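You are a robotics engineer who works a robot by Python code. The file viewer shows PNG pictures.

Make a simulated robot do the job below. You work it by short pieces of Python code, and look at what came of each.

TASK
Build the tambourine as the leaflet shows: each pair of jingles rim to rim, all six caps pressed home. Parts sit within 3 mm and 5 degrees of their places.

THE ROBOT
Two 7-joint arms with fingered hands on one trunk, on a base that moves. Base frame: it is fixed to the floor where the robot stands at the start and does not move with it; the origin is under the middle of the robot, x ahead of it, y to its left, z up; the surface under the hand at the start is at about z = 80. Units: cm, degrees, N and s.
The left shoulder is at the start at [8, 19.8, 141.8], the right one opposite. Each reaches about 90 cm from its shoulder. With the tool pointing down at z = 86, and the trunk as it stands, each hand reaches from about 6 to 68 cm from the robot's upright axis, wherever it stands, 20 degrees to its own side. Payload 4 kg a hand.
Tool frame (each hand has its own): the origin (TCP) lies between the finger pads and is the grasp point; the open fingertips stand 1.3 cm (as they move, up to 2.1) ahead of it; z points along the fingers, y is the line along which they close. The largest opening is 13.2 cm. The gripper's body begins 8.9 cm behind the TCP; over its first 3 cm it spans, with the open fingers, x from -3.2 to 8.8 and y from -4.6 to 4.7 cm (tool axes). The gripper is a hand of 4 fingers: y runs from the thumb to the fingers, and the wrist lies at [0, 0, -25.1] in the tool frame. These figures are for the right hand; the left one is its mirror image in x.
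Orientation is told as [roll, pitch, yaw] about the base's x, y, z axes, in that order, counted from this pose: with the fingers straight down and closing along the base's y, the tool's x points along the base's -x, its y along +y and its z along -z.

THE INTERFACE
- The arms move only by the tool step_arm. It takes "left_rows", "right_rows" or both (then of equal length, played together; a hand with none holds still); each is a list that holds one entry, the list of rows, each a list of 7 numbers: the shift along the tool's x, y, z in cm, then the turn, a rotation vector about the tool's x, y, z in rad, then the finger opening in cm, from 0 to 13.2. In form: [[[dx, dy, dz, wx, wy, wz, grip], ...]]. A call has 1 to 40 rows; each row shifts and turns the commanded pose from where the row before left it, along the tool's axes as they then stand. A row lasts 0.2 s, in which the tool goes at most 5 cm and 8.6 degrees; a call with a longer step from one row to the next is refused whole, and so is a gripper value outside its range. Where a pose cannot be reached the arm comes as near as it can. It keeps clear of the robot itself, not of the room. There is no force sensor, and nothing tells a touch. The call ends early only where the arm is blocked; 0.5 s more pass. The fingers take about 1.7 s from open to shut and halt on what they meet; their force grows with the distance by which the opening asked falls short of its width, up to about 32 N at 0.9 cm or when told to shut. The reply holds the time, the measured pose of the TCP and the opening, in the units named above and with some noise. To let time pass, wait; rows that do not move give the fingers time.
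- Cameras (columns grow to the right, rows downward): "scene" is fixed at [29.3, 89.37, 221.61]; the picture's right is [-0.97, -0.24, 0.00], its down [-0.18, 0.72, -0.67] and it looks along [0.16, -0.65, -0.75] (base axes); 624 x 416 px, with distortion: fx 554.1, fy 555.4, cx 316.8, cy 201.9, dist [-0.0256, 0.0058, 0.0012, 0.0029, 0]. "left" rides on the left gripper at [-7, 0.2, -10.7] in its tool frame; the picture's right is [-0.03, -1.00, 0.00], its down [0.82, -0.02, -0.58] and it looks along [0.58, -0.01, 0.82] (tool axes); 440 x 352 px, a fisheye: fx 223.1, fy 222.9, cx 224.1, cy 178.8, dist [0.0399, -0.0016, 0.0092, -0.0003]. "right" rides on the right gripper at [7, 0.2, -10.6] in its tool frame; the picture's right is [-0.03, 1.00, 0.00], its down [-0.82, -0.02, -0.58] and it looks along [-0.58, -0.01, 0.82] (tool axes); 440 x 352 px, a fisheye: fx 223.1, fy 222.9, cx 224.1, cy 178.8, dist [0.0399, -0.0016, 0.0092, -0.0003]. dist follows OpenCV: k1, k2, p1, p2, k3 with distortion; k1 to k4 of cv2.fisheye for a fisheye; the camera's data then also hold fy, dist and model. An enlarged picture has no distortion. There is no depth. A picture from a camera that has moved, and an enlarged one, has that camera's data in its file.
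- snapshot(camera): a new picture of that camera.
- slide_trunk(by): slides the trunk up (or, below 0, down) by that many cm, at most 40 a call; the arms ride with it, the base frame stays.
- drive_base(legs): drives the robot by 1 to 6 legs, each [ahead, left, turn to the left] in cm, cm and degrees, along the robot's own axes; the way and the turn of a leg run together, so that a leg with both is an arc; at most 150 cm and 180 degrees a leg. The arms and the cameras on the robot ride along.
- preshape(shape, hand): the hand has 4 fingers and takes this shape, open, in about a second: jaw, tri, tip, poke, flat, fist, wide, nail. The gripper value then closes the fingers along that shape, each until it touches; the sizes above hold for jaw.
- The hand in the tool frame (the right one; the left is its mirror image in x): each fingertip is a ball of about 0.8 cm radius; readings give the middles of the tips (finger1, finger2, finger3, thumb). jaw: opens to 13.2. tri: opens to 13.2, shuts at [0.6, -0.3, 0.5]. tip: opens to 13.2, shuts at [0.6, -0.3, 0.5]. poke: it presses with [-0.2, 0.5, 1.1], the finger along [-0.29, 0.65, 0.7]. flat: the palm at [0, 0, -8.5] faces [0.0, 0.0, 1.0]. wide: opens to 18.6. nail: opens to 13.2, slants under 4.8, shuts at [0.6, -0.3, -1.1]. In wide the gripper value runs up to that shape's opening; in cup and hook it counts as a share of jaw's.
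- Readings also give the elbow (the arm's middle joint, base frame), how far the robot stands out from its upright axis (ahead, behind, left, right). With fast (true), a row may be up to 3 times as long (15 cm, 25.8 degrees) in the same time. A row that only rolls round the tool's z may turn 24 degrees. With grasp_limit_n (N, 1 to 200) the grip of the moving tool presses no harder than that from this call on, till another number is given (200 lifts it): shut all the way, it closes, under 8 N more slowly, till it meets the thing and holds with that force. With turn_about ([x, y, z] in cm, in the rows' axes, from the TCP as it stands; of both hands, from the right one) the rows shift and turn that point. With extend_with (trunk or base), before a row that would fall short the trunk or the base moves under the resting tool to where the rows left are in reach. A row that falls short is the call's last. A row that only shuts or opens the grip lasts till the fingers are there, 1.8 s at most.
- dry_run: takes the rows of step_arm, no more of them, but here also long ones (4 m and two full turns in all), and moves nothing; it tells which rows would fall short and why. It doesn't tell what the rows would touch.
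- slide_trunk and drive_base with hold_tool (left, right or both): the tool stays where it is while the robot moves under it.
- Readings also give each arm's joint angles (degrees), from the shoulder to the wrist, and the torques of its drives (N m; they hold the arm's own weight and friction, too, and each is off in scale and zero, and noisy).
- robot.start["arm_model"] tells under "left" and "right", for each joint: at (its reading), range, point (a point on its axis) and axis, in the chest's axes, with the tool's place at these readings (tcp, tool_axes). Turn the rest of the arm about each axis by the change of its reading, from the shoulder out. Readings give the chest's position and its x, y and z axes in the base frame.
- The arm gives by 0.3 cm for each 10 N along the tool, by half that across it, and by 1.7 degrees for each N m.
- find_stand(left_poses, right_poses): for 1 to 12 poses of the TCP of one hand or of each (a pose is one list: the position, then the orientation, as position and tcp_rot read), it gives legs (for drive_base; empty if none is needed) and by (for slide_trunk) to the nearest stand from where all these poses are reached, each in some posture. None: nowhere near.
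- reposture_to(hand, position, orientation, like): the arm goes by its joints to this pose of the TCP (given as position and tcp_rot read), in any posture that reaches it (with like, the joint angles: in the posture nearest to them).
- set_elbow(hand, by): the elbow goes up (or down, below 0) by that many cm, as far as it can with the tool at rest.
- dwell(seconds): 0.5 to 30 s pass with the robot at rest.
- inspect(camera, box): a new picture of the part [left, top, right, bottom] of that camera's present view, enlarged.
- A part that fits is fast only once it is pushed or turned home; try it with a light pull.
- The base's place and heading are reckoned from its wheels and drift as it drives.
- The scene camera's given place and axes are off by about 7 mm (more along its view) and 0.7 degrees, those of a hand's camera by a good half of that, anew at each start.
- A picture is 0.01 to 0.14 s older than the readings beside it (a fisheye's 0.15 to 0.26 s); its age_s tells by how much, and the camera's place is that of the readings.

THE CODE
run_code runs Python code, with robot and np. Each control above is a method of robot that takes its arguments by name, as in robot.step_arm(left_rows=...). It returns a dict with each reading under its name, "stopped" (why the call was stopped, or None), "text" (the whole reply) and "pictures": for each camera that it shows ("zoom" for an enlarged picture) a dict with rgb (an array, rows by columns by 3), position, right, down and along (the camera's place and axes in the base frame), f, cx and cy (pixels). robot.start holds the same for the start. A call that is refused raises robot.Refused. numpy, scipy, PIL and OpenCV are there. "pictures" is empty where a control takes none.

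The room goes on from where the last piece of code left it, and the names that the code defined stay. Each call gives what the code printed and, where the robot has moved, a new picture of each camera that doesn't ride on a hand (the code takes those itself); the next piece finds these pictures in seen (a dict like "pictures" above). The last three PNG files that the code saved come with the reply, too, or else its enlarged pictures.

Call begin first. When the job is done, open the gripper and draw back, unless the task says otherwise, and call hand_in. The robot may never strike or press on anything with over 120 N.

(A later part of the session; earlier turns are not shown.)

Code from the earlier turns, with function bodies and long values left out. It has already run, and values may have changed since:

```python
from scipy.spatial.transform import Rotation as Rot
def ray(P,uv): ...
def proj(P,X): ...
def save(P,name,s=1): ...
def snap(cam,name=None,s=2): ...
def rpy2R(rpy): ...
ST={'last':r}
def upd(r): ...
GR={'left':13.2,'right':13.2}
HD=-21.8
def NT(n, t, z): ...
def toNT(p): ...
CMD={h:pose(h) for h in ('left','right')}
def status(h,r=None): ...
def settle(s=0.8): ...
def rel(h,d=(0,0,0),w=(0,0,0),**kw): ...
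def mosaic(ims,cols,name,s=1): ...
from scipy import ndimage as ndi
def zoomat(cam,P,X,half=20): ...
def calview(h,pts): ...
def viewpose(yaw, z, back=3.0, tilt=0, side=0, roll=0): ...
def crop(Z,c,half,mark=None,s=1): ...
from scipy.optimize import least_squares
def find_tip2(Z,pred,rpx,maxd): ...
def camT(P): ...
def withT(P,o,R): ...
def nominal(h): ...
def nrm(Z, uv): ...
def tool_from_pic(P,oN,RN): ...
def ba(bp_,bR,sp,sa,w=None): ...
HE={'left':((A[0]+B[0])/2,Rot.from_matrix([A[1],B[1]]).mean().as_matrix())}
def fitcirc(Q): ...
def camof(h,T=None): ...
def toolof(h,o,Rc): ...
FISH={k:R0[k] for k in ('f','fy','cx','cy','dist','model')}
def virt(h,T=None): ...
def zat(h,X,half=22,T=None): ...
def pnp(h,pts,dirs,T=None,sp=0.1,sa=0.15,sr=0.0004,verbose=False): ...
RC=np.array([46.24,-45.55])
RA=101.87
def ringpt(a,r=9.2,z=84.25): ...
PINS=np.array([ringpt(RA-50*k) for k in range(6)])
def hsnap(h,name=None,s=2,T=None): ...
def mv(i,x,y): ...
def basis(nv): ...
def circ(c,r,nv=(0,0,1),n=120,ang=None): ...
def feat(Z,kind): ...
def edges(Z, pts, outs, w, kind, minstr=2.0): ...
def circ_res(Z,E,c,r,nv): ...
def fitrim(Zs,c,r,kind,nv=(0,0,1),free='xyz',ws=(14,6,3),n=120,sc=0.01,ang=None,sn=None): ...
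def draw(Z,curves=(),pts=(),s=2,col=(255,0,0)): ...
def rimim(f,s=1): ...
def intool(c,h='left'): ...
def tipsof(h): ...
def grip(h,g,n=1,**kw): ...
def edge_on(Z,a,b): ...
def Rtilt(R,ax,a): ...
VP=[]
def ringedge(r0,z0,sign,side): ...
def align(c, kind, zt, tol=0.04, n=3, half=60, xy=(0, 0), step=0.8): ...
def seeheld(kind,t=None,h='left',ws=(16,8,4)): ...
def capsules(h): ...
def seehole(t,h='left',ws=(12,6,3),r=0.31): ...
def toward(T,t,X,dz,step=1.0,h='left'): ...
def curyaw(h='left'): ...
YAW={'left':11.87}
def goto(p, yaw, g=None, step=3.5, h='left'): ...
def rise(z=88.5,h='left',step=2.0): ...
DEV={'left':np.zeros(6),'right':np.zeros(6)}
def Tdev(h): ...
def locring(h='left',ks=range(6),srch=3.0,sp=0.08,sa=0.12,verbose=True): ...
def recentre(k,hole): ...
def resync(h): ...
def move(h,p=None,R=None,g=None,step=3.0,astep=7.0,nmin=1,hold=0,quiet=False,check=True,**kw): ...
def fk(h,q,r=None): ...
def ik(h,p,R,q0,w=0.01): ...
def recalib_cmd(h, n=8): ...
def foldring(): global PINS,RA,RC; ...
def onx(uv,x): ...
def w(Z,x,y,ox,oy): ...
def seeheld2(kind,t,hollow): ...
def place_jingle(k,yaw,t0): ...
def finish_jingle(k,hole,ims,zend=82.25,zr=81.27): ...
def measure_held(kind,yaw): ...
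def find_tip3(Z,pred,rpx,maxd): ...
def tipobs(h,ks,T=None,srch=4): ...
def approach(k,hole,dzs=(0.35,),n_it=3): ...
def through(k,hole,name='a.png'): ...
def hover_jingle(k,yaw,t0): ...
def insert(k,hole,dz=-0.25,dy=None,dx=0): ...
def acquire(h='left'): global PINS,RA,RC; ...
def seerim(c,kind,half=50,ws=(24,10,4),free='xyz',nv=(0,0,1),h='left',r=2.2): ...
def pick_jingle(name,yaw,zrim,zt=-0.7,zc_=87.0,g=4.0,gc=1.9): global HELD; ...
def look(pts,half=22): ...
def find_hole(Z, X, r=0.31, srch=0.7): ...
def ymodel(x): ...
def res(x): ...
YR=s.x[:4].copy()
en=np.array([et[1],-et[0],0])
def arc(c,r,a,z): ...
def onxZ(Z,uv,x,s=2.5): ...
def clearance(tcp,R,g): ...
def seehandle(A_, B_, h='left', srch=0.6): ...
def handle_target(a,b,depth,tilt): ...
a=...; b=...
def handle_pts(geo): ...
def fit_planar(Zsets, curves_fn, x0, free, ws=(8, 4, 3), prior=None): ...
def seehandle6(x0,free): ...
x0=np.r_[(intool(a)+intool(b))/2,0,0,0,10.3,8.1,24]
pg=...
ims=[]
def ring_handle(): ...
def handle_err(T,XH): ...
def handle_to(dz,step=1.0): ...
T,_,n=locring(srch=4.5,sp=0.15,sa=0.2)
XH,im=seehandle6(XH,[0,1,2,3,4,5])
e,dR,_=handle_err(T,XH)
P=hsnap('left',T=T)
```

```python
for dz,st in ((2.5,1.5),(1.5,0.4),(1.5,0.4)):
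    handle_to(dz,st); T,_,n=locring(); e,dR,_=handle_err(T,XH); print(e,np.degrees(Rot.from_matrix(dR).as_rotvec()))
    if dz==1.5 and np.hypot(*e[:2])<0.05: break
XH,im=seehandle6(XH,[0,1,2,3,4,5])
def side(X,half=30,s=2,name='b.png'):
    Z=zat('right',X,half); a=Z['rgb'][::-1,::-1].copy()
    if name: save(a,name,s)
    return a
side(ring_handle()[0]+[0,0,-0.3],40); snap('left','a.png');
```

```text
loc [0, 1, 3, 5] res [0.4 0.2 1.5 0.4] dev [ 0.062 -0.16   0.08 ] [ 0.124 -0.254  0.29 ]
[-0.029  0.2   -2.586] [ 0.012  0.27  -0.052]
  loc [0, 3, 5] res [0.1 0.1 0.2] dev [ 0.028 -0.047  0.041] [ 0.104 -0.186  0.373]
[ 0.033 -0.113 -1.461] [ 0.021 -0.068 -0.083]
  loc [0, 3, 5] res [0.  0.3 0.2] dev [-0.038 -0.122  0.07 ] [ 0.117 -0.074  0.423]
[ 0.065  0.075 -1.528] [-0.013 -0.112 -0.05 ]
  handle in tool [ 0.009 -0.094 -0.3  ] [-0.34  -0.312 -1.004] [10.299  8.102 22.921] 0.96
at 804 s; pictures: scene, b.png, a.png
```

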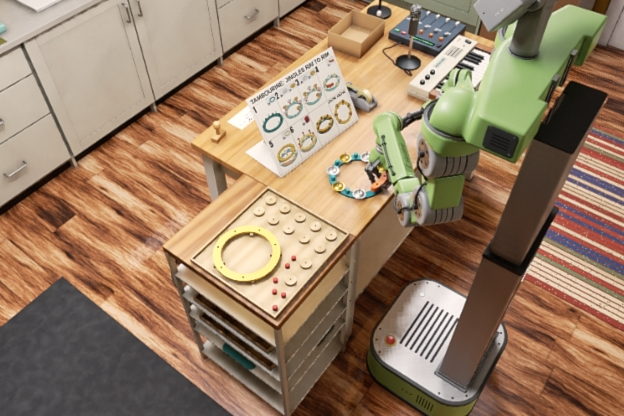

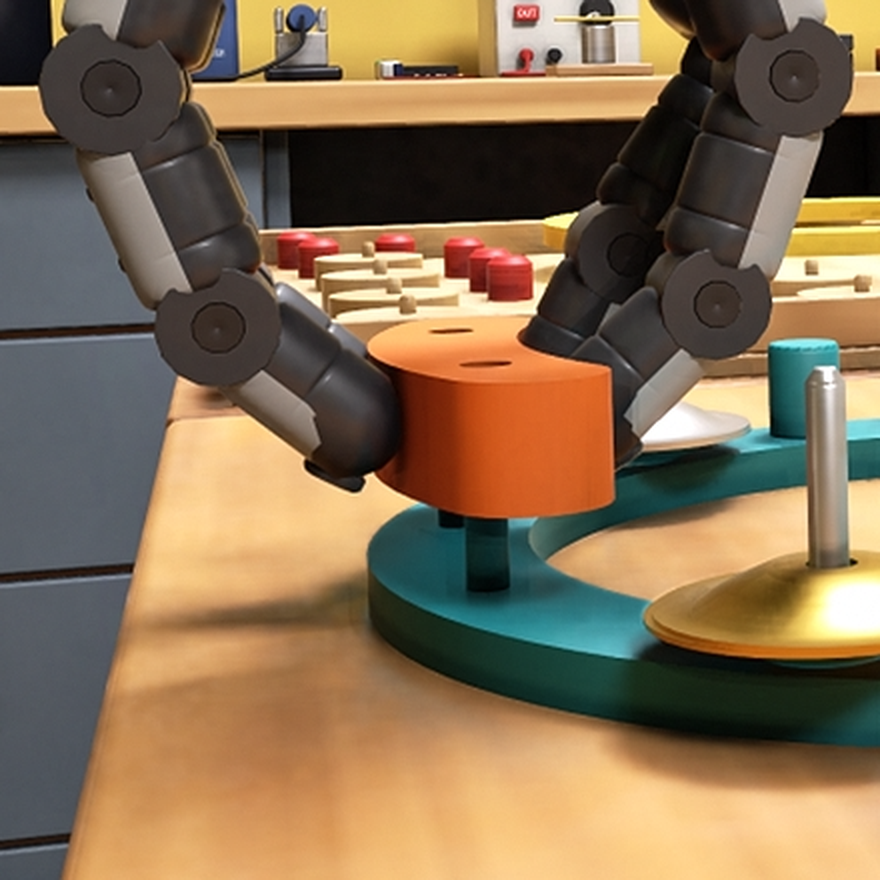

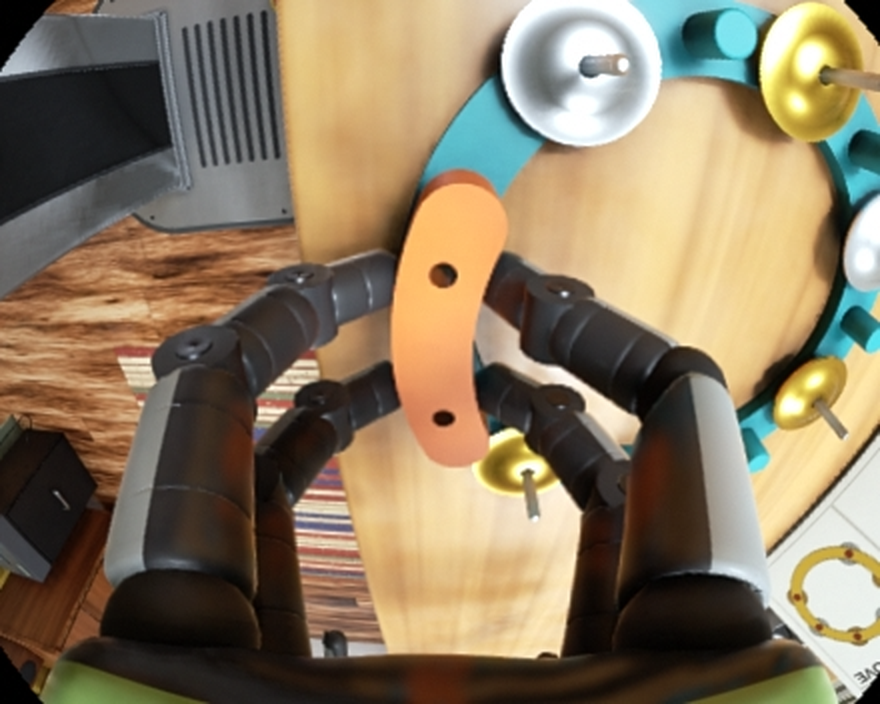

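```python
def ring_handle(): return np.r_[RC+8.887*np.array([np.cos(np.radians(RA+55)),np.sin(np.radians(RA+55))]),82.6],rpy2R([0,0,RA+55-90])
ims=[]
handle_to(0.7,0.15); T,_,n=locring(); XH,im=seehandle6(XH,[0,1,2,3,4,5]); e,dR,_=handle_err(T,XH); print(e,np.degrees(Rot.from_matrix(dR).as_rotvec()))
ims.append(side(ring_handle()[0]+[0,0,-0.5],32,name=None))
if e[2]>-0.95:
    handle_to(0.05,0.15); T,_,n=locring(); XH,im=seehandle6(XH,[0,1,2,3,4,5]); e,dR,_=handle_err(T,XH); print(e,np.degrees(Rot.from_matrix(dR).as_rotvec()))
    ims.append(side(ring_handle()[0]+[0,0,-0.5],32,name=None))
mosaic(ims,2,'a.png',1.5)
```

```text
loc [0, 3, 5] res [0.1 0.6 0.3] dev [ 0.011 -0.027  0.109] [ 0.058 -0.165  0.363]
  handle in tool [ 0.02  -0.099 -0.32 ] [-0.526 -0.14  -1.124] [10.299  8.102 22.921] 0.94
[-0.048 -0.083 -0.76 ] [ 0.142 -0.148 -0.058]
  loc [0, 3, 5] res [0.1 1.  0.5] dev [0.003 0.057 0.044] [-0.003 -0.387  0.391]
  handle in tool [ 0.059 -0.099 -0.315] [-0.97  -0.629 -0.318] [10.299  8.102 22.921] 0.93
[ 0.025 -0.05   0.02 ] [-0.571  0.009  0.775]
at 808 s; pictures: scene, a.png
```

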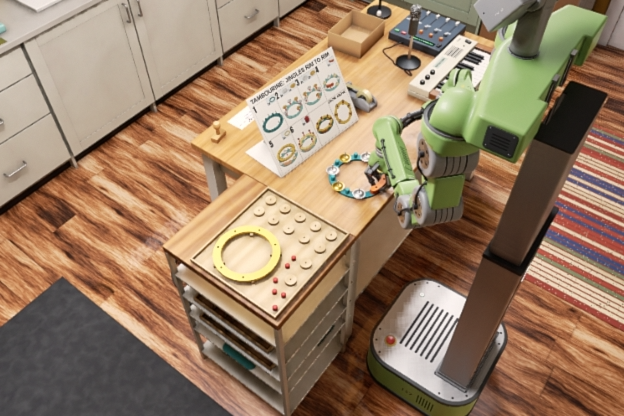

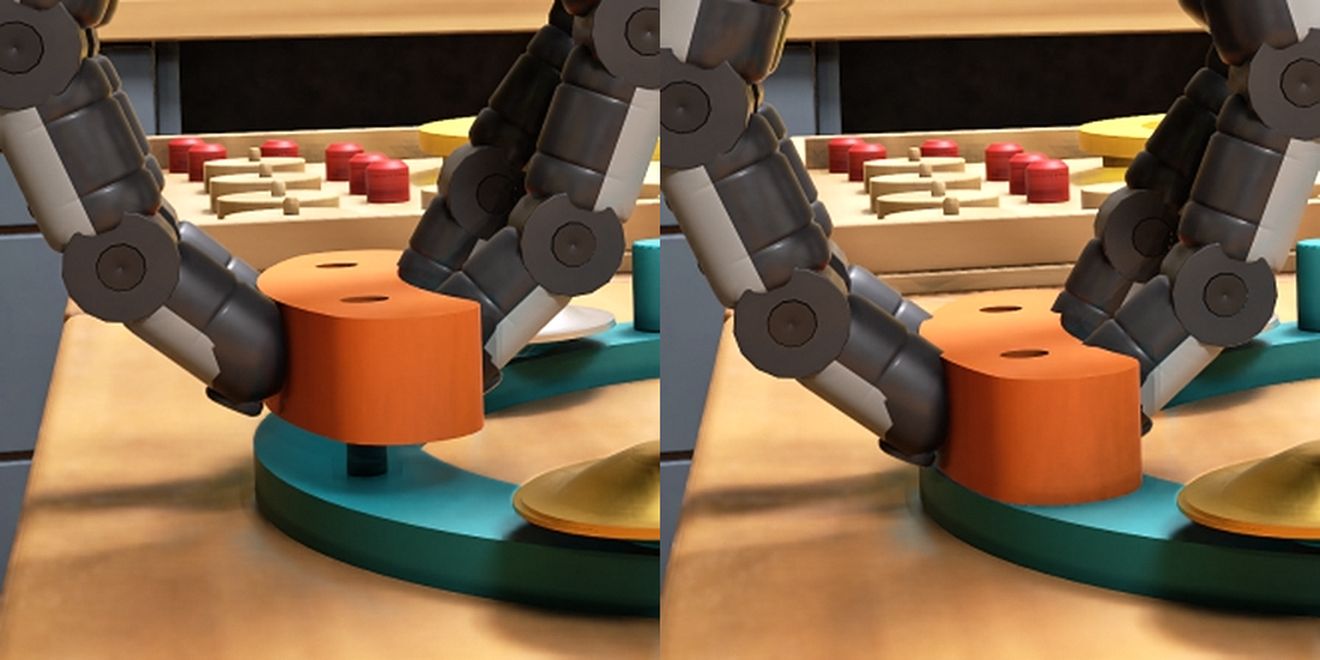

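```python
grip('left',3.6); settle(0.5); rel('left',(0,0,6),step=1.5,quiet=True); YAW['left']=RA+55-90
goto(NT(58,-24,90),HD+80,g=12.4); settle(0.8); print(tipsof('left'))
ims=[side(CMD['left'][0]+[0,0,2.5],80,name=None)]
r=upd(robot.preshape(shape='wide',hand='left')); GR['left']=18.6; print(r['left_fingertips'],r['left_grip_width'])
grip('left',12.4); settle(0.6); print(tipsof('left'),ST['last']['left_grip_width'])
ims.append(side(CMD['left'][0]+[0,0,2.5],80,name=None)); mosaic(ims,2,'a.png',2.2)
```

```text
[[-1.82  6.9   0.52]
 [ 1.77  7.05  0.52]
 [ 1.83 -7.01  0.54]
 [-1.86 -7.14  0.46]]
[[-1.86, 10.15, -1.17], [1.78, 10.2, -1.14], [1.74, -10.22, -1.22], [-1.84, -10.12, -1.36]] 18.57
[[-1.75  7.02  0.61]
 [ 1.78  7.01  0.54]
 [ 1.78 -7.05  0.51]
 [-1.88 -7.01  0.51]] 12.26
at 816 s; pictures: scene, a.png
```

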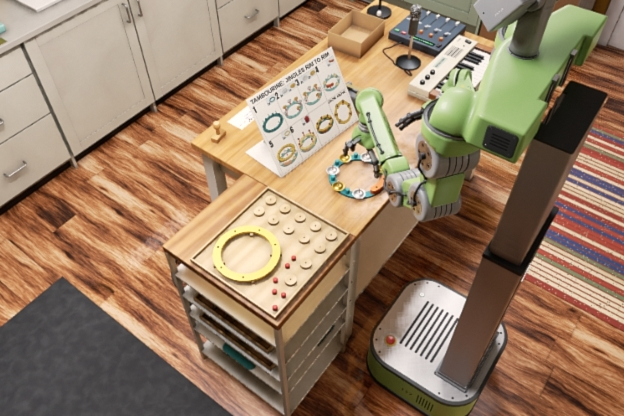

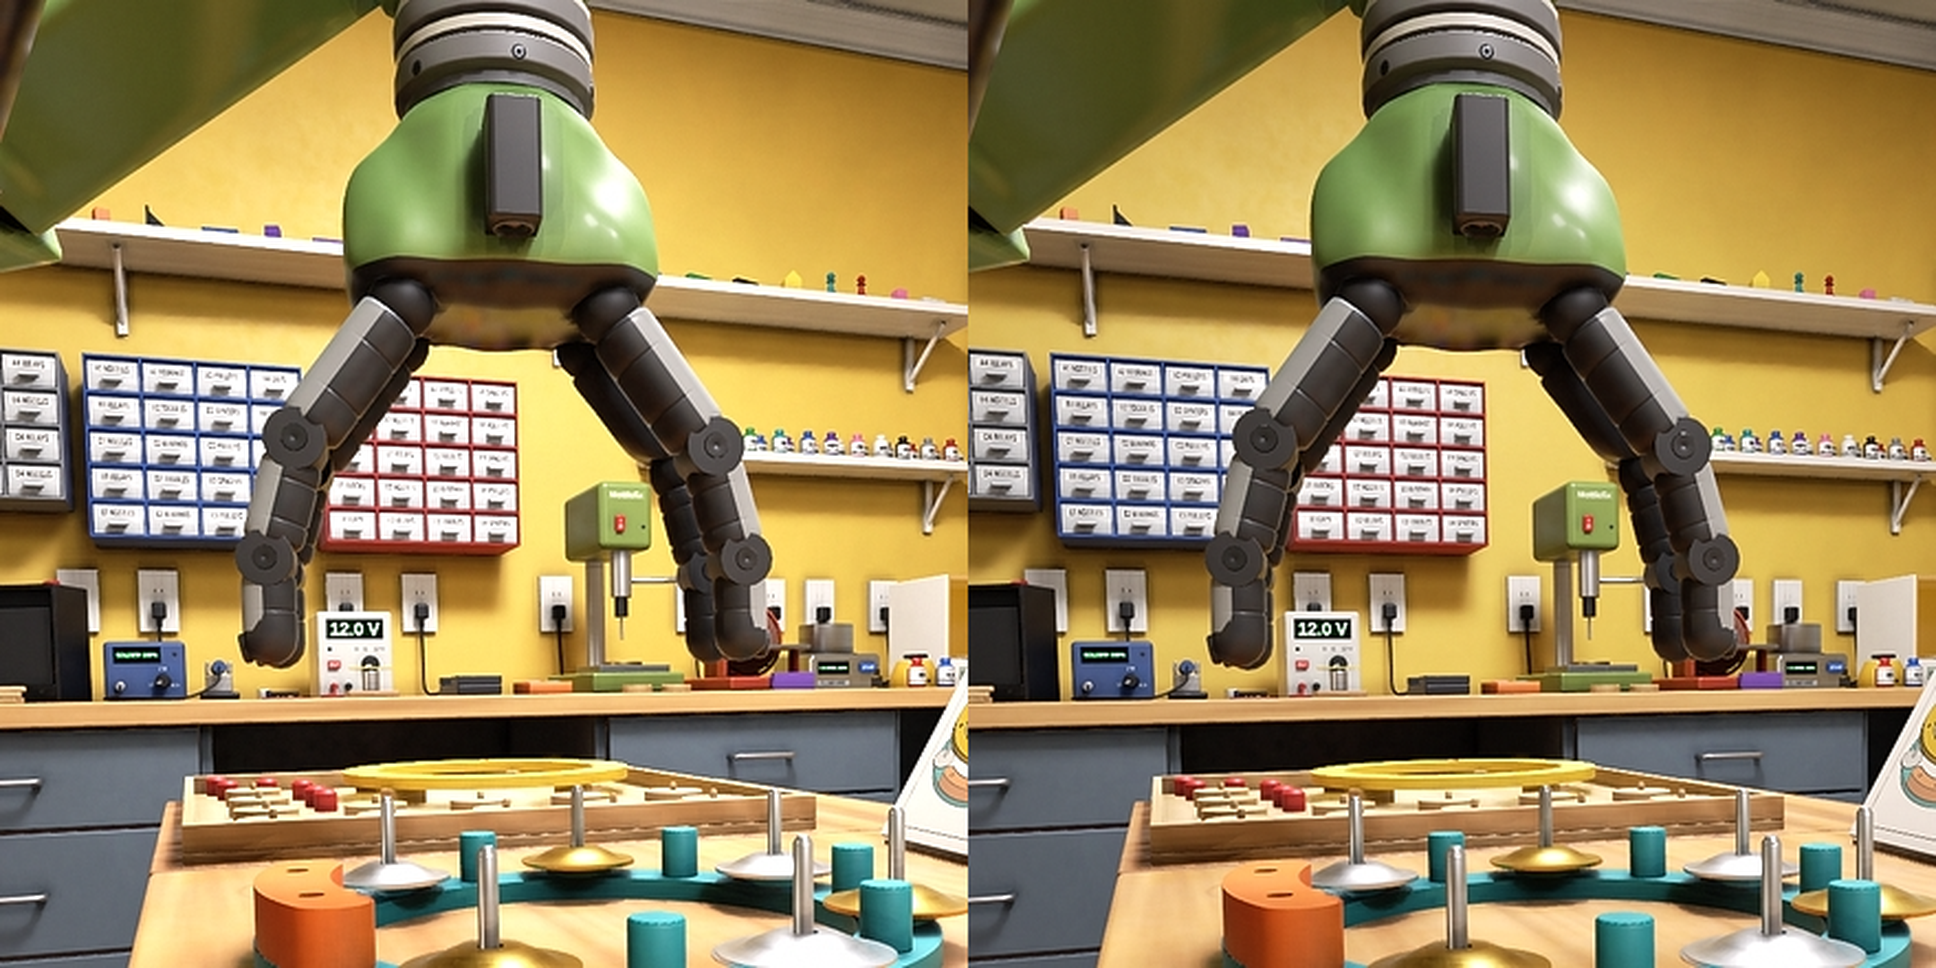

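```python
DEV['left']=np.zeros(6); T,_,n=locring(srch=5,sp=0.25,sa=0.5); foldring()
YL=np.array([[9.2*np.cos(np.radians(-50*k)),9.2*np.sin(np.radians(-50*k)),0] for k in range(6)])  # holes in ring frame (z up)
def seeyellow(Ty,level=False,srch=0.5,half=18,verbose=True,h='left'):
    # Ty=(p,R): ring pose in the tool frame; returns refined pose in the tool frame
    p,R=CMD[h]; V=withT(FISH,*HE[h]); P=snap(h); br=ndi.uniform_filter(P['rgb'][...,0].astype(float),7); obs=[]; ims=[]
    for k in range(6):
        q=Ty[0]+Ty[1]@YL[k]; u=proj(V,q)
        if not(6<u[0]<433 and 6<u[1]<345) or br[int(u[1]),int(u[0])]<110: continue
        Z=withT(zat(h,p+R@q,half),*HE[h]); g=find_hole(Z,q,0.31,srch)
        if g is None: continue
        ims.append(crop(rimim(g),g['uv'],110))
        if g['inl']>0.7 and abs(g['r']-0.31)<0.03: obs.append((k,nrm(Z,g['uv'])))
    def res(x):
        Rr=Rot.from_rotvec(x[3:]).as_matrix()@Ty[1]; c=(Ty[0]+x[:3]+YL[[o[0] for o in obs]]@Rr.T-HE[h][0])@HE[h][1]; c/=np.linalg.norm(c,axis=1,keepdims=True)
        return np.r_[((c-[o[1] for o in obs])/0.0002).ravel(),x[:3]/0.5,x[3:5]/(0.003 if level else 0.03),x[5]/0.03]
    s=least_squares(res,np.zeros(6),method='lm'); Tn=(Ty[0]+s.x[:3],Rot.from_rotvec(s.x[3:]).as_matrix()@Ty[1])
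    if verbose: print('  yellow',[o[0] for o in obs],'res',(np.abs(s.fun[:-6]).max()*0.2).round(2),'centre',Tn[0],'up',Tn[1][:,2],'ang',np.degrees(np.arctan2(Tn[1][1,0],Tn[1][0,0])).round(2))
    return Tn,ims,len(obs)
def world2tool(pw,Rw,h='left'): p,R=CMD[h]; return R.T@(pw-p),R.T@Rw
def Rz(a): return Rot.from_euler('z',a,degrees=True).as_matrix()
goto(NT(66,0,90),HD+130,g=11.2); yy_=YR[3]-25+90
goto(np.r_[YR[:2],87],yy_); settle(0.8)
Yw=(YR[:3].copy(),Rz(YR[3]))
for z,st in ((None,0),(2.4,1.5),(0.9,0.8),(-0.4,0.4),(-0.4,0.4)):
    if z is not None:
        yaw=np.degrees(np.arctan2(Yw[1][1,0],Yw[1][0,0]))-25+90; move('left',Yw[0]+[0,0,z],yaw,quiet=True,step=st); YAW['left']=yaw; settle(0.6)
    Ty,ims,n=seeyellow(world2tool(*Yw),level=True); p,R=CMD['left']; Yw=(p+R@Ty[0],R@Ty[1])
    if n<3: break
print(tipsof('left')); snap('left','a.png'); status('left')
```

```text
loc [0, 1, 2, 4, 5] res [0.3 0.5 0.4 0.7 0.7] dev [-0.031  0.197  0.151] [ 0.122 -0.083  0.534]
  ring now [ 46.695 -45.91 ] 101.74512975271938
  yellow [0, 2, 3, 5] res 0.05 centre [-0.079  0.109  4.472] up [ 0.002  0.003 -1.   ] ang -114.88
  yellow [0, 2, 3] res 0.01 centre [ 0.027 -0.077  2.367] up [ 0.002  0.003 -1.   ] ang -114.88
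  yellow [0, 2, 3] res 0.06 centre [ 0.056 -0.121  0.844] up [ 0.     0.004 -1.   ] ang -115.44
Traceback (most recent call last):
  File "code127", line 10, in seeyellow
    Z=withT(zat(h,p+R@q,half),*HE[h]); g=find_hole(Z,q,0.31,srch)
                                         ~~~~~~~~~^^^^^^^^^^^^^^^
  File "code117", line 9, in find_hole
    g=fitrim(Z,bp(Z,[x0,y0],X[2]),r,'D',free='xyr',ws=(rpx*0.5,rpx*0.3,3),n=48,sc=0.008); g['Z']=Z; g['uv']=proj(Z,g['c']); return g
  File "code26", line 46, in fitrim
    for f in (sc*6,sc*2,sc): v=least_squares(res,v,loss='cauchy',f_scale=f).x
                               ~~~~~~~~~~~~~^^^^^^^^^^^^^^^^^^^^^^^^^^^^^^^
  File "code26", line 44, in res
    c,r,nv=up(v); e=np.concatenate([circ_res(Z,E,c,r,nv) for Z,E in zip(Zs,Es) if len(E)])
                    ~~~~~~~~~~~~~~^^^^^^^^^^^^^^^^^^^^^^^^^^^^^^^^^^^^^^^^^^^^^^^^^^^^^^^^
ValueError: need at least one array to concatenate
at 826 s; pictures: scene, 2036_zoom.png, 2037_zoom.png, 2038_zoom.png
```

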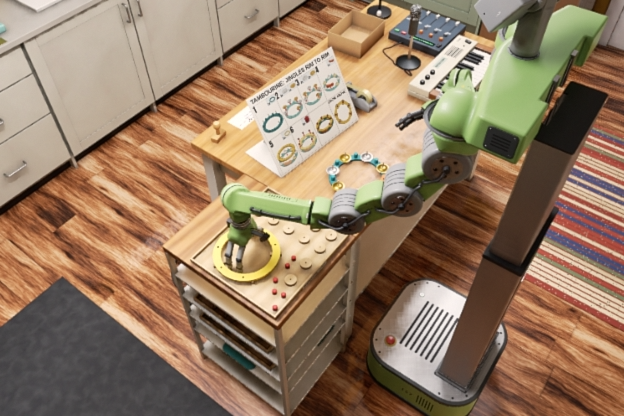

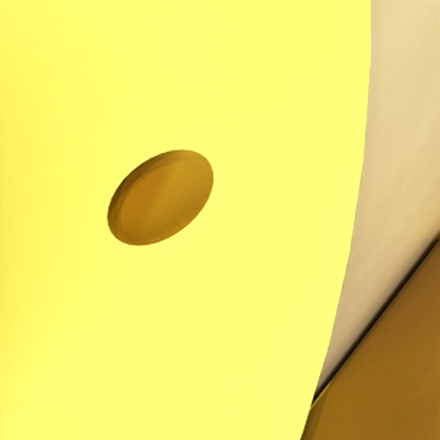

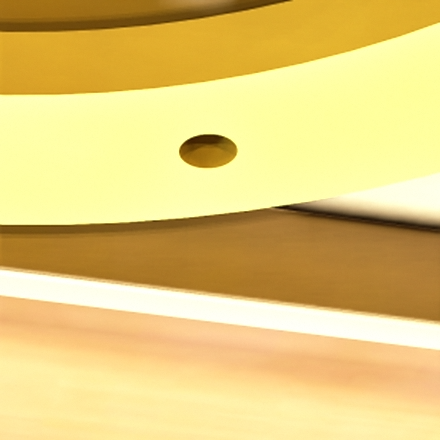

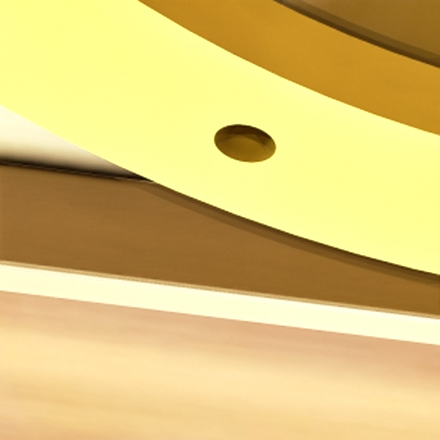

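```python
import inspect as _i
status('left')
print(CMD['left'])
print(tipsof('left'))
print(Yw)
```

```text
left pos [73.94 -3.61 82.82] NT [69.908 24.351 82.82 ] rpy [1.2, 0.5, 167.0] grip 11.23 err [ 0.24  -0.019  0.602] [-1.281 -0.22  -0.272] j [25.4, 29.2, 8.9, 56.3, 142.9, 115.7, 35.0] stopped None t 826.4
(array([73.7  , -3.591, 82.218]), array([[ 0.975, -0.22 ,  0.   ],
       [-0.22 , -0.975,  0.   ],
       [ 0.   ,  0.   , -1.   ]]))
[[-1.75  6.36  0.51]
 [ 1.82  6.65  0.5 ]
 [ 1.86 -6.39  0.51]
 [-1.76 -6.35  0.52]]
(array([73.7  , -3.591, 82.618]), array([[-0.212, -0.977, -0.001],
       [ 0.977, -0.212, -0.003],
       [ 0.003, -0.002,  1.   ]]))
at 826 s; pictures: none, as the robot has not moved
```

```python
P0=snap('left','a.png',2)
rel('left',[0,0,1.3],step=0.7); settle(0.6); status('left')
P1=snap('left','b.png',2)
print(tipsof('left'))
```

```text
left pos [73.66 -3.83 83.6 ] NT [69.731 24.042 83.6  ] rpy [0.2, 0.0, 167.1] grip 11.15 err [-0.04  -0.239  0.082] [-0.195  0.044 -0.167] j [24.9, 27.9, 10.5, 57.8, 140.2, 118.5, 34.1] stopped None t 827.3
left pos [73.67 -3.83 83.58] NT [69.74  24.046 83.58 ] rpy [0.2, -0.1, 167.1] grip 11.15 err [-0.03  -0.239  0.062] [-0.173  0.142 -0.167] j [24.8, 28.0, 10.5, 57.7, 140.1, 118.5, 34.2] stopped None t 827.9
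[[-1.75  6.36  0.51]
 [ 1.82  6.38  0.62]
 [ 1.86 -6.39  0.51]
 [-1.81 -6.39  0.43]]
at 828 s; pictures: scene, a.png, b.png
```

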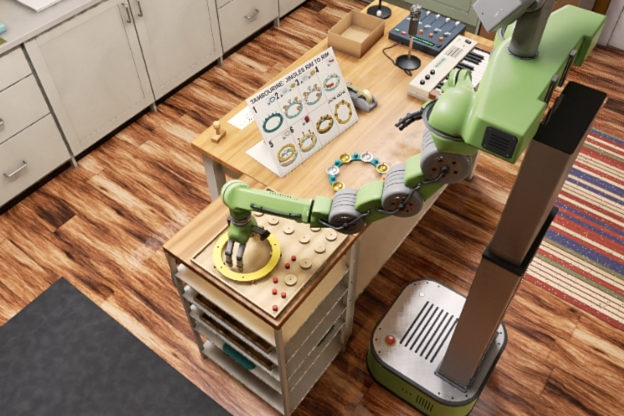

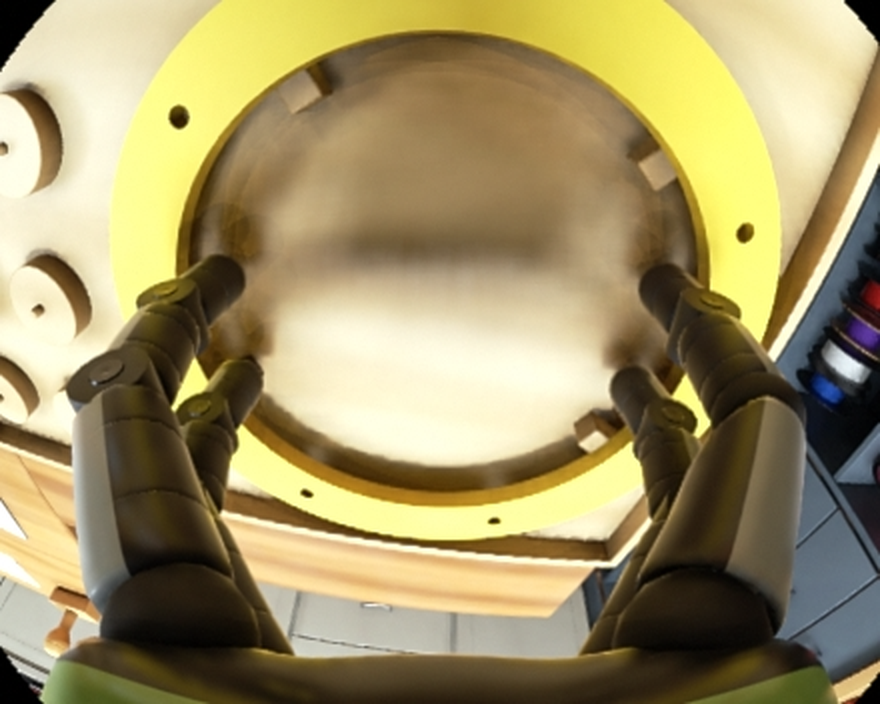

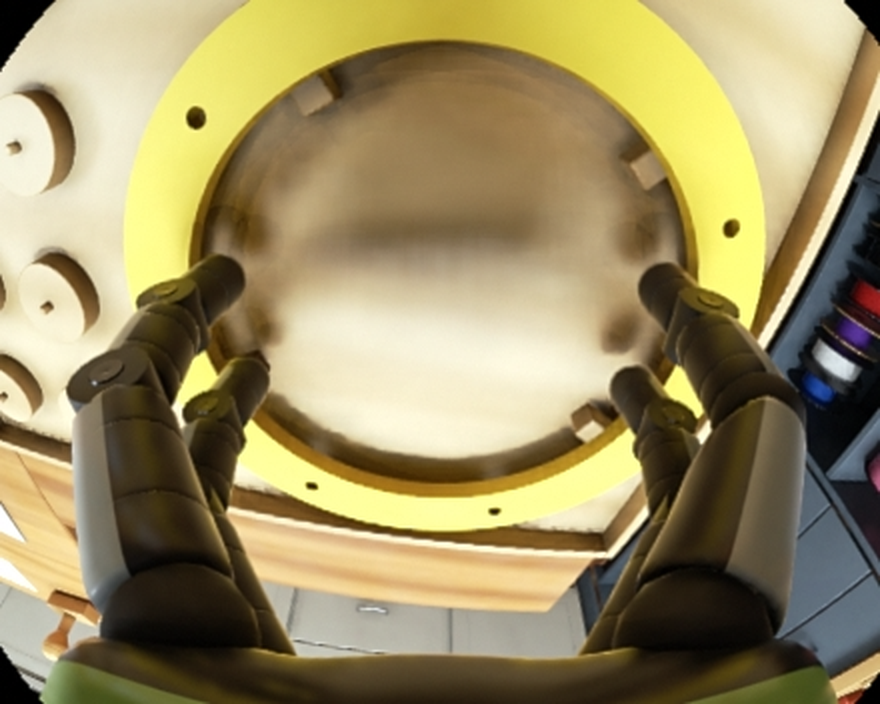

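```python
p,R=CMD['left']
Ty=(R.T@(Yw[0]-p),R.T@Yw[1])
_fh=find_hole
def find_hole(Z,X,r=0.31,srch=0.7):
    try: return _fh(Z,X,r,srch)
    except Exception as e: return None
Ty,ims,n=seeyellow(Ty,level=True,srch=0.6)
mosaic(ims,4,'a.png',2)
V=withT(FISH,*HE['left'])
# supports in tool frame at z = ring top + 0.8
for u in [(318,95),(645,168),(588,420)]:
    d=ray(V,np.array([[u[0]/2,u[1]/2]]))[0]; o=HE['left'][0]; X=o+d*((Ty[0][2]+0.8-o[2])/d[2]); q=Ty[1].T@(X-Ty[0]); print(X,q,np.hypot(*q[:2]),np.degrees(np.arctan2(q[1],q[0])))
for t in tipsof('left'):
    q=Ty[1].T@(t-Ty[0]); print('tip',q,np.degrees(np.arctan2(q[1],q[0])))
print(YL)
```

```text
yellow [2, 3] res 0.0 centre [ 0.05  -0.043  0.917] up [-0.     0.004 -1.   ] ang -114.94
[-6.663  3.259  1.717] [-0.167  7.48  -0.788] 7.481857348149591 91.27663913277621
[-5.053 -5.587  1.717] [ 7.176  2.291 -0.82 ] 7.532663132549155 17.702699116561238
[ 4.301 -5.641  1.717] [ 3.281 -6.214 -0.82 ] 7.02682313464697 -62.162417473933274
tip [-5.046  4.331  0.43 ] 139.35956786281608
tip [-6.569  1.102  0.32 ] 170.47482205321452
tip [ 4.993 -4.318  0.384] -40.852722026746115
tip [ 6.541 -0.991  0.464] -8.611049747675311
[[ 9.2    0.     0.   ]
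 [ 5.914 -7.048  0.   ]
 [-1.598 -9.06   0.   ]
 [-7.967 -4.6    0.   ]
 [-8.645  3.147  0.   ]
 [-3.147  8.645  0.   ]]
at 828 s; pictures: a.png
```

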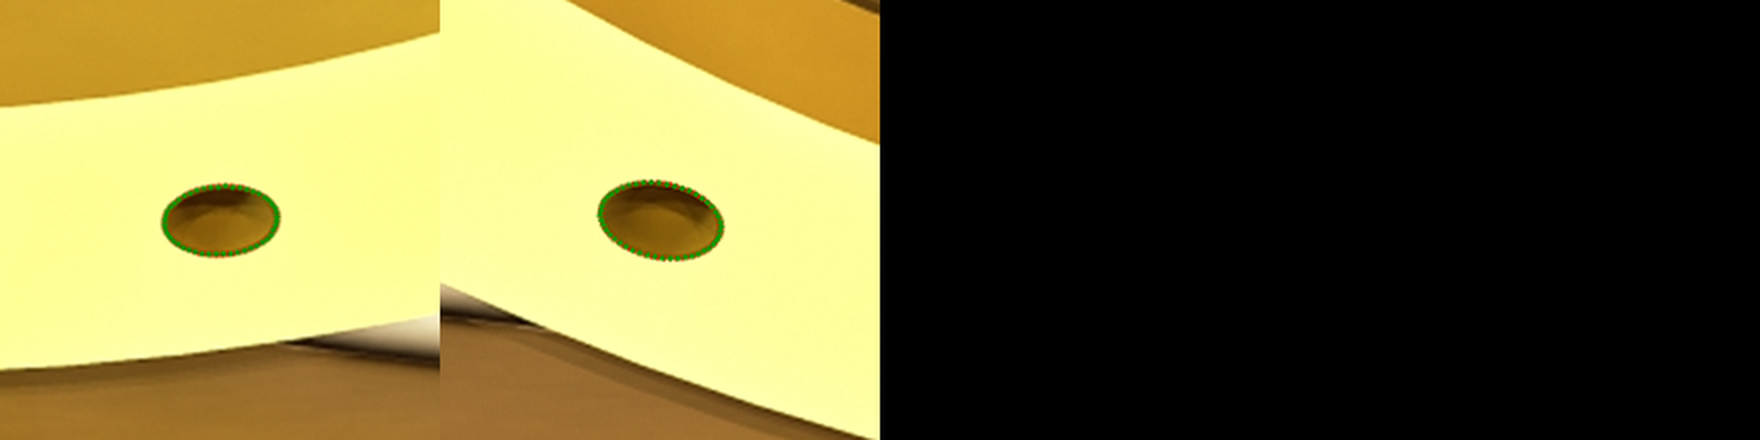

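```python
rel('left',[0,0,2.5],quiet=True); 
p,R=CMD['left']
move('left',p,167-25); settle(0.6)
P1=snap('left','b.png',2)
p,R=CMD['left']; Ty=(R.T@(Yw[0]-p),R.T@Yw[1])
Ty,ims,n=seeyellow(Ty,level=True,srch=0.6)
```

```text
left pos [73.97 -3.66 86.1 ] NT [69.955 24.316 86.1  ] rpy [0.1, -0.2, 142.1] grip 11.15 err [ 0.27  -0.069  0.082] [0.044 0.219 0.1  ] j [24.7, 26.0, 16.0, 57.8, 136.7, 124.2, 6.0] stopped None t 829.7
  yellow [2, 3, 5] res 0.08 centre [-0.044 -0.044  3.534] up [-0.002  0.001 -1.   ] ang -139.74
at 830 s; pictures: scene, b.png
```

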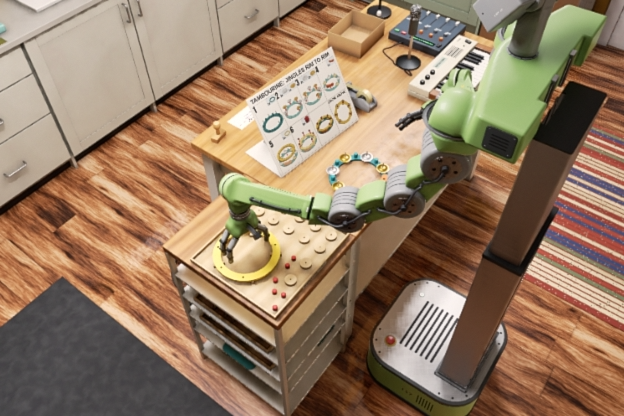

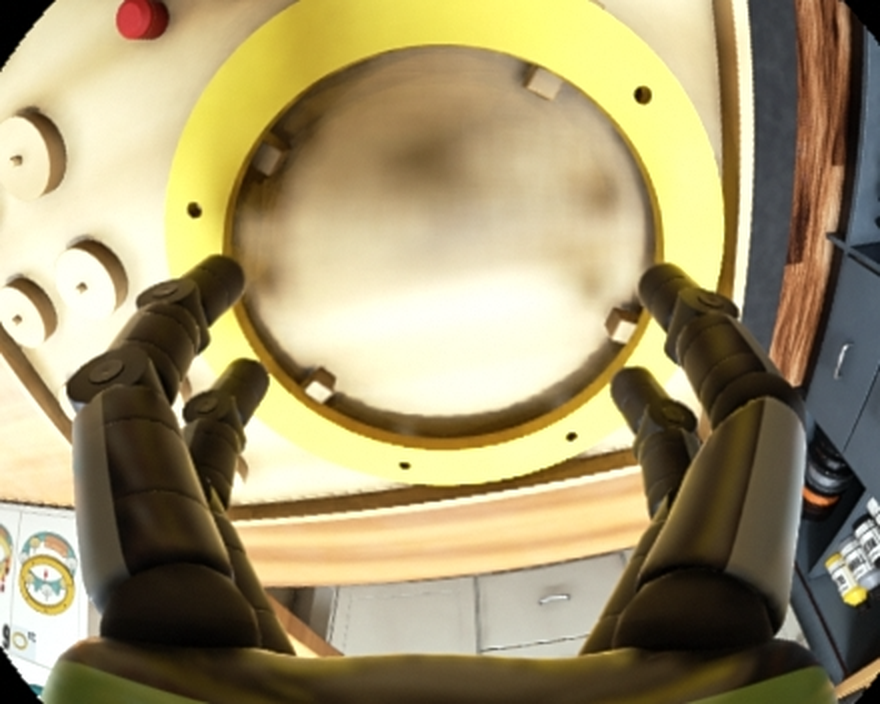

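```python
V=withT(FISH,*HE['left']); ims=[]
for u in [(268,160),(543,83),(622,326),(319,386)]:
    d=ray(V,np.array([[u[0]/2,u[1]/2]]))[0]; o=HE['left'][0]; X=o+d*((Ty[0][2]+0.8-o[2])/d[2]); q=Ty[1].T@(X-Ty[0]); print(X,q,np.hypot(*q[:2]),np.degrees(np.arctan2(q[1],q[0])))
    Z=withT(zat('left',p+R@X,30),*HE['left']); ims.append(Z['rgb'])
mosaic(ims,4,'a.png',1)
print(np.degrees(np.arctan2(YL[:,1],YL[:,0])))
```

```text
[-4.582  5.87   4.334] [-0.358  7.447 -0.788] 7.4558951514192895 92.75058892014896
[-7.04  -2.992  4.334] [ 7.244  2.272 -0.791] 7.592231854138217 17.41119151113032
[ 1.654 -7.227  4.334] [ 3.346 -6.578 -0.808] 7.37983847577386 -63.036486727761385
[4.953 5.239 4.334] [-7.227  0.804 -0.804] 7.271424715233942 173.65504304786663
[   0.  -50. -100. -150.  160.  110.]
at 830 s; pictures: a.png
```

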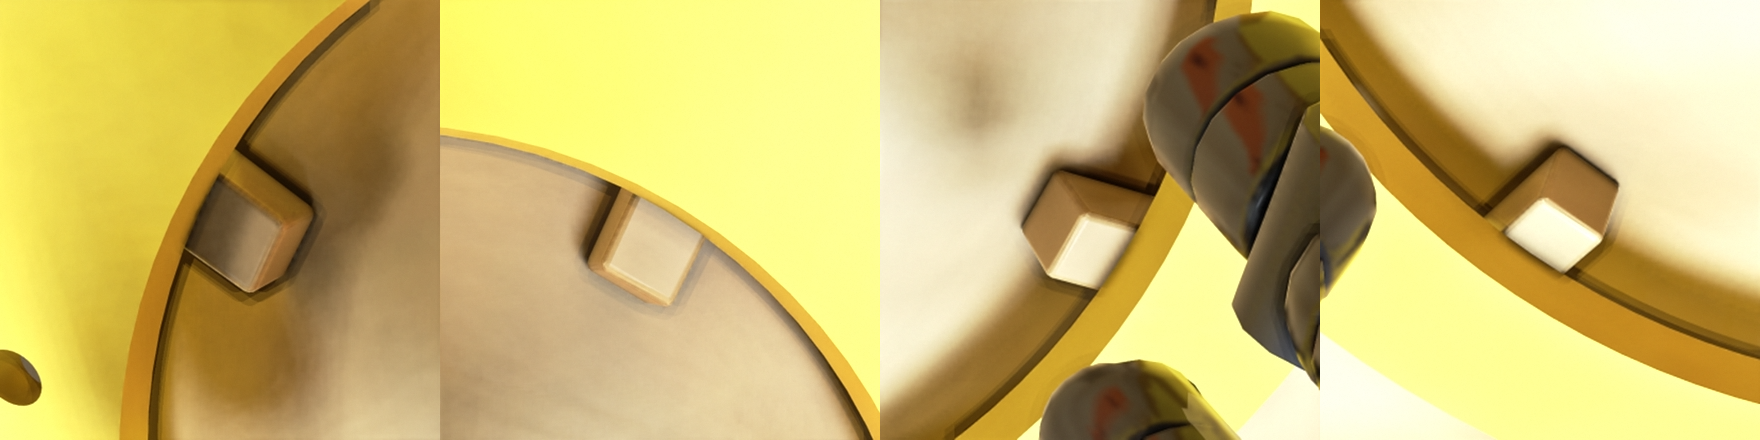

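```python
def yfit(level=True,srch=0.5):
    global Yw,Ty
    p,R=CMD['left']; Ty=(R.T@(Yw[0]-p),R.T@Yw[1])
    Ty,ims,n=seeyellow(Ty,level=level,srch=srch)
    Yw=(p+R@Ty[0],R@Ty[1]); return ims
p,R=CMD['left']; Yw=(p+R@Ty[0],R@Ty[1])
YAW['left']=157.0
move('left',Yw[0]+[0,0,2.2],157.0); settle(0.6); ims=yfit()
move('left',Yw[0]+[0,0,0.9],157.0,step=1.0); settle(0.6); ims=yfit()
print(Yw[0])
for t in tipsof('left'):
    q=Ty[1].T@(t-Ty[0]); print('tip',q,np.degrees(np.arctan2(q[1],q[0])))
P1=snap('left','b.png',2); mosaic(ims,4,'a.png',1)
```

```text
left pos [73.9  -3.69 84.78] NT [69.901 24.262 84.78 ] rpy [0.0, -0.2, 156.8] grip 11.15 err [ 0.208 -0.161  0.096] [ 0.078  0.184 -0.2  ] j [24.8, 27.1, 13.0, 57.7, 138.3, 121.3, 22.2] stopped None t 831.2
  yellow [1, 2, 3, 4, 5] res 0.05 centre [0.072 0.038 2.202] up [-0.004  0.    -1.   ] ang -125.3
left pos [73.83 -3.65 83.29] NT [69.821 24.273 83.29 ] rpy [0.2, -0.2, 156.5] grip 11.15 err [ 0.086 -0.058 -0.091] [-0.105  0.263 -0.5  ] j [24.8, 27.8, 11.2, 56.5, 140.3, 117.9, 24.1] stopped None t 832.5
  yellow [2, 3] res 0.0 centre [0.08  0.011 0.802] up [-0.004  0.    -1.   ] ang -125.34
[73.813 -3.633 82.579]
tip [-4.121  5.164  0.301] 128.59163710673116
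tip [-6.202  2.264  0.175] 159.9452687029149
tip [ 4.191 -5.155  0.284] -50.8911859493216
tip [ 6.333 -2.151  0.33 ] -18.760783936079566
at 833 s; pictures: scene, b.png, a.png
```

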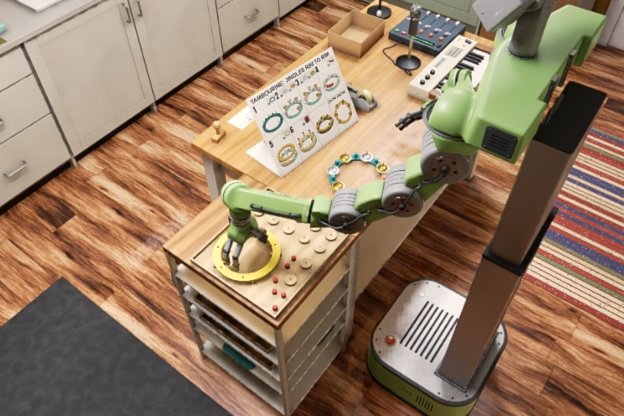

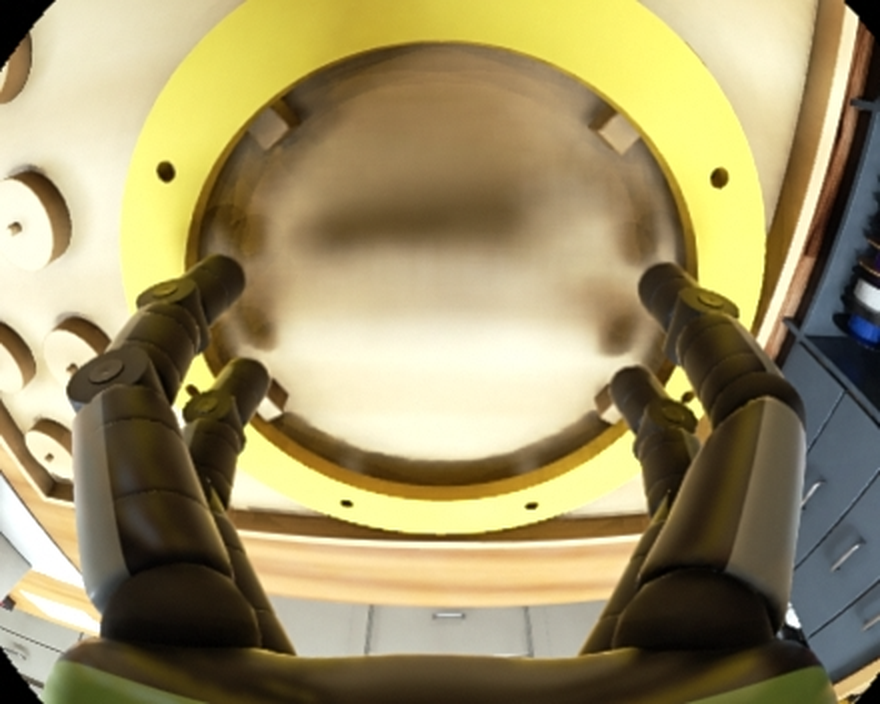

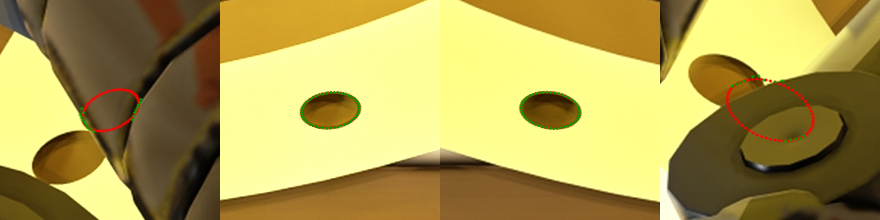

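```python
src=_i.getsource(seeyellow).replace("br=ndi.uniform_filter(P['rgb'][...,0].astype(float),7)","br=ndi.uniform_filter(P['rgb'][...,0].astype(float),15)").replace("for k in range(6):","for k in YK:")
exec(src); YK=[0,2,3,5]
ims=yfit()
for dz in (0.3,-0.2):
    move('left',Yw[0]+[0,0,dz],157.0,step=0.4); settle(0.6); ims=yfit(); print(tipsof('left'))
P1=snap('left','b.png',2); mosaic(ims,4,'a.png',1)
```

```text
yellow [0, 2, 3, 5] res 0.06 centre [0.081 0.01  0.803] up [-0.004  0.    -1.   ] ang -125.34
left pos [73.87 -3.7  82.77] NT [69.877 24.242 82.77 ] rpy [0.2, -0.1, 156.5] grip 11.15 err [ 0.055 -0.067 -0.108] [-0.144  0.171 -0.5  ] j [24.7, 28.6, 10.3, 55.6, 141.2, 116.2, 25.0] stopped None t 833.8
  yellow [0, 2, 3, 5] res 0.03 centre [-0.08   0.016  0.277] up [-0.004  0.    -1.   ] ang -125.36
[[-1.75  6.36  0.51]
 [ 1.82  6.38  0.62]
 [ 1.86 -6.39  0.51]
 [-1.83 -6.4   0.48]]
left pos [73.82 -3.69 82.39] NT [69.827 24.232 82.39 ] rpy [0.1, -0.1, 156.5] grip 11.15 err [ 0.085 -0.074 -0.011] [-0.052  0.131 -0.5  ] j [24.7, 28.7, 9.8, 55.3, 141.7, 115.2, 25.6] stopped None t 835.1
  yellow [0, 2, 3, 5] res 0.02 centre [-0.052 -0.013 -0.123] up [-0.004  0.    -1.   ] ang -125.35
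[[-1.75  6.36  0.51]
 [ 1.82  6.38  0.62]
 [ 1.86 -6.39  0.51]
 [-1.83 -6.4   0.48]]
at 836 s; pictures: scene, b.png, a.png
```

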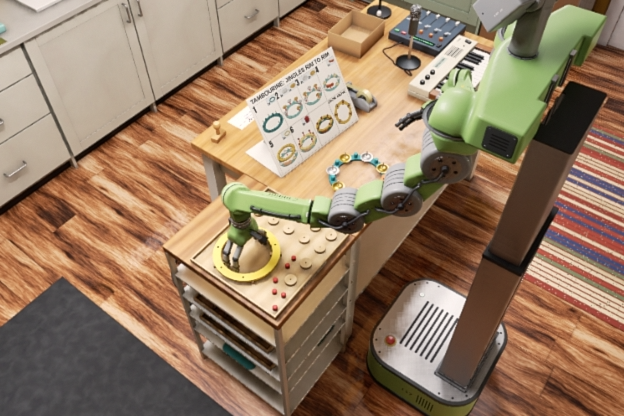

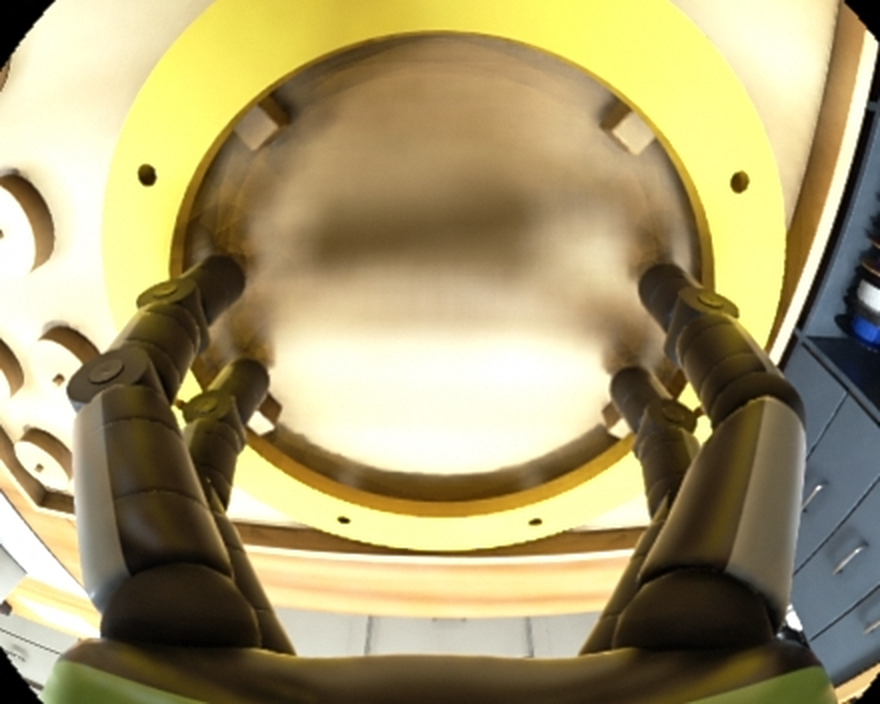

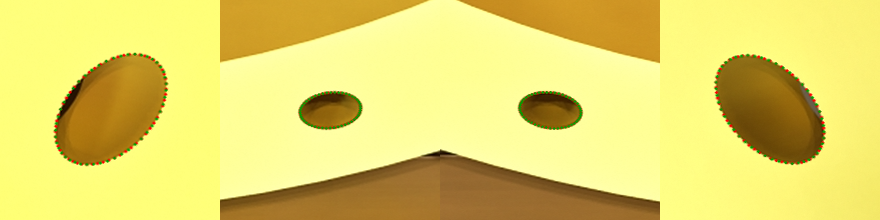

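```python
for g in (11.9,12.4,12.9):
    r=grip('left',g); settle(0.5); print(g,ST['last']['left_grip_width'],tipsof('left').round(2).tolist())
    ims=yfit(level=False)
P1=snap('left','b.png',2)
```

```text
11.9 11.82 [[-1.83, 6.65, 0.54], [1.76, 6.75, 0.63], [1.76, -6.82, 0.54], [-1.93, -6.85, 0.51]]
  yellow [0, 2, 3, 5] res 0.01 centre [-0.054 -0.009 -0.125] up [-0.004  0.    -1.   ] ang -125.35
12.4 12.36 [[-1.75, 6.87, 0.57], [1.83, 6.83, 0.56], [1.81, -6.94, 0.63], [-1.78, -6.9, 0.62]]
  yellow [0, 2, 3, 5] res 0.01 centre [-0.044 -0.024 -0.134] up [-0.004 -0.    -1.   ] ang -125.39
12.9 12.74 [[-1.79, 6.92, 0.66], [1.8, 6.84, 0.68], [1.87, -6.94, 0.74], [-1.78, -6.9, 0.62]]
  yellow [0, 2, 3, 5] res 0.02 centre [-0.038 -0.058 -0.101] up [-0.004  0.001 -1.   ] ang -125.38
at 840 s; pictures: scene, b.png
```

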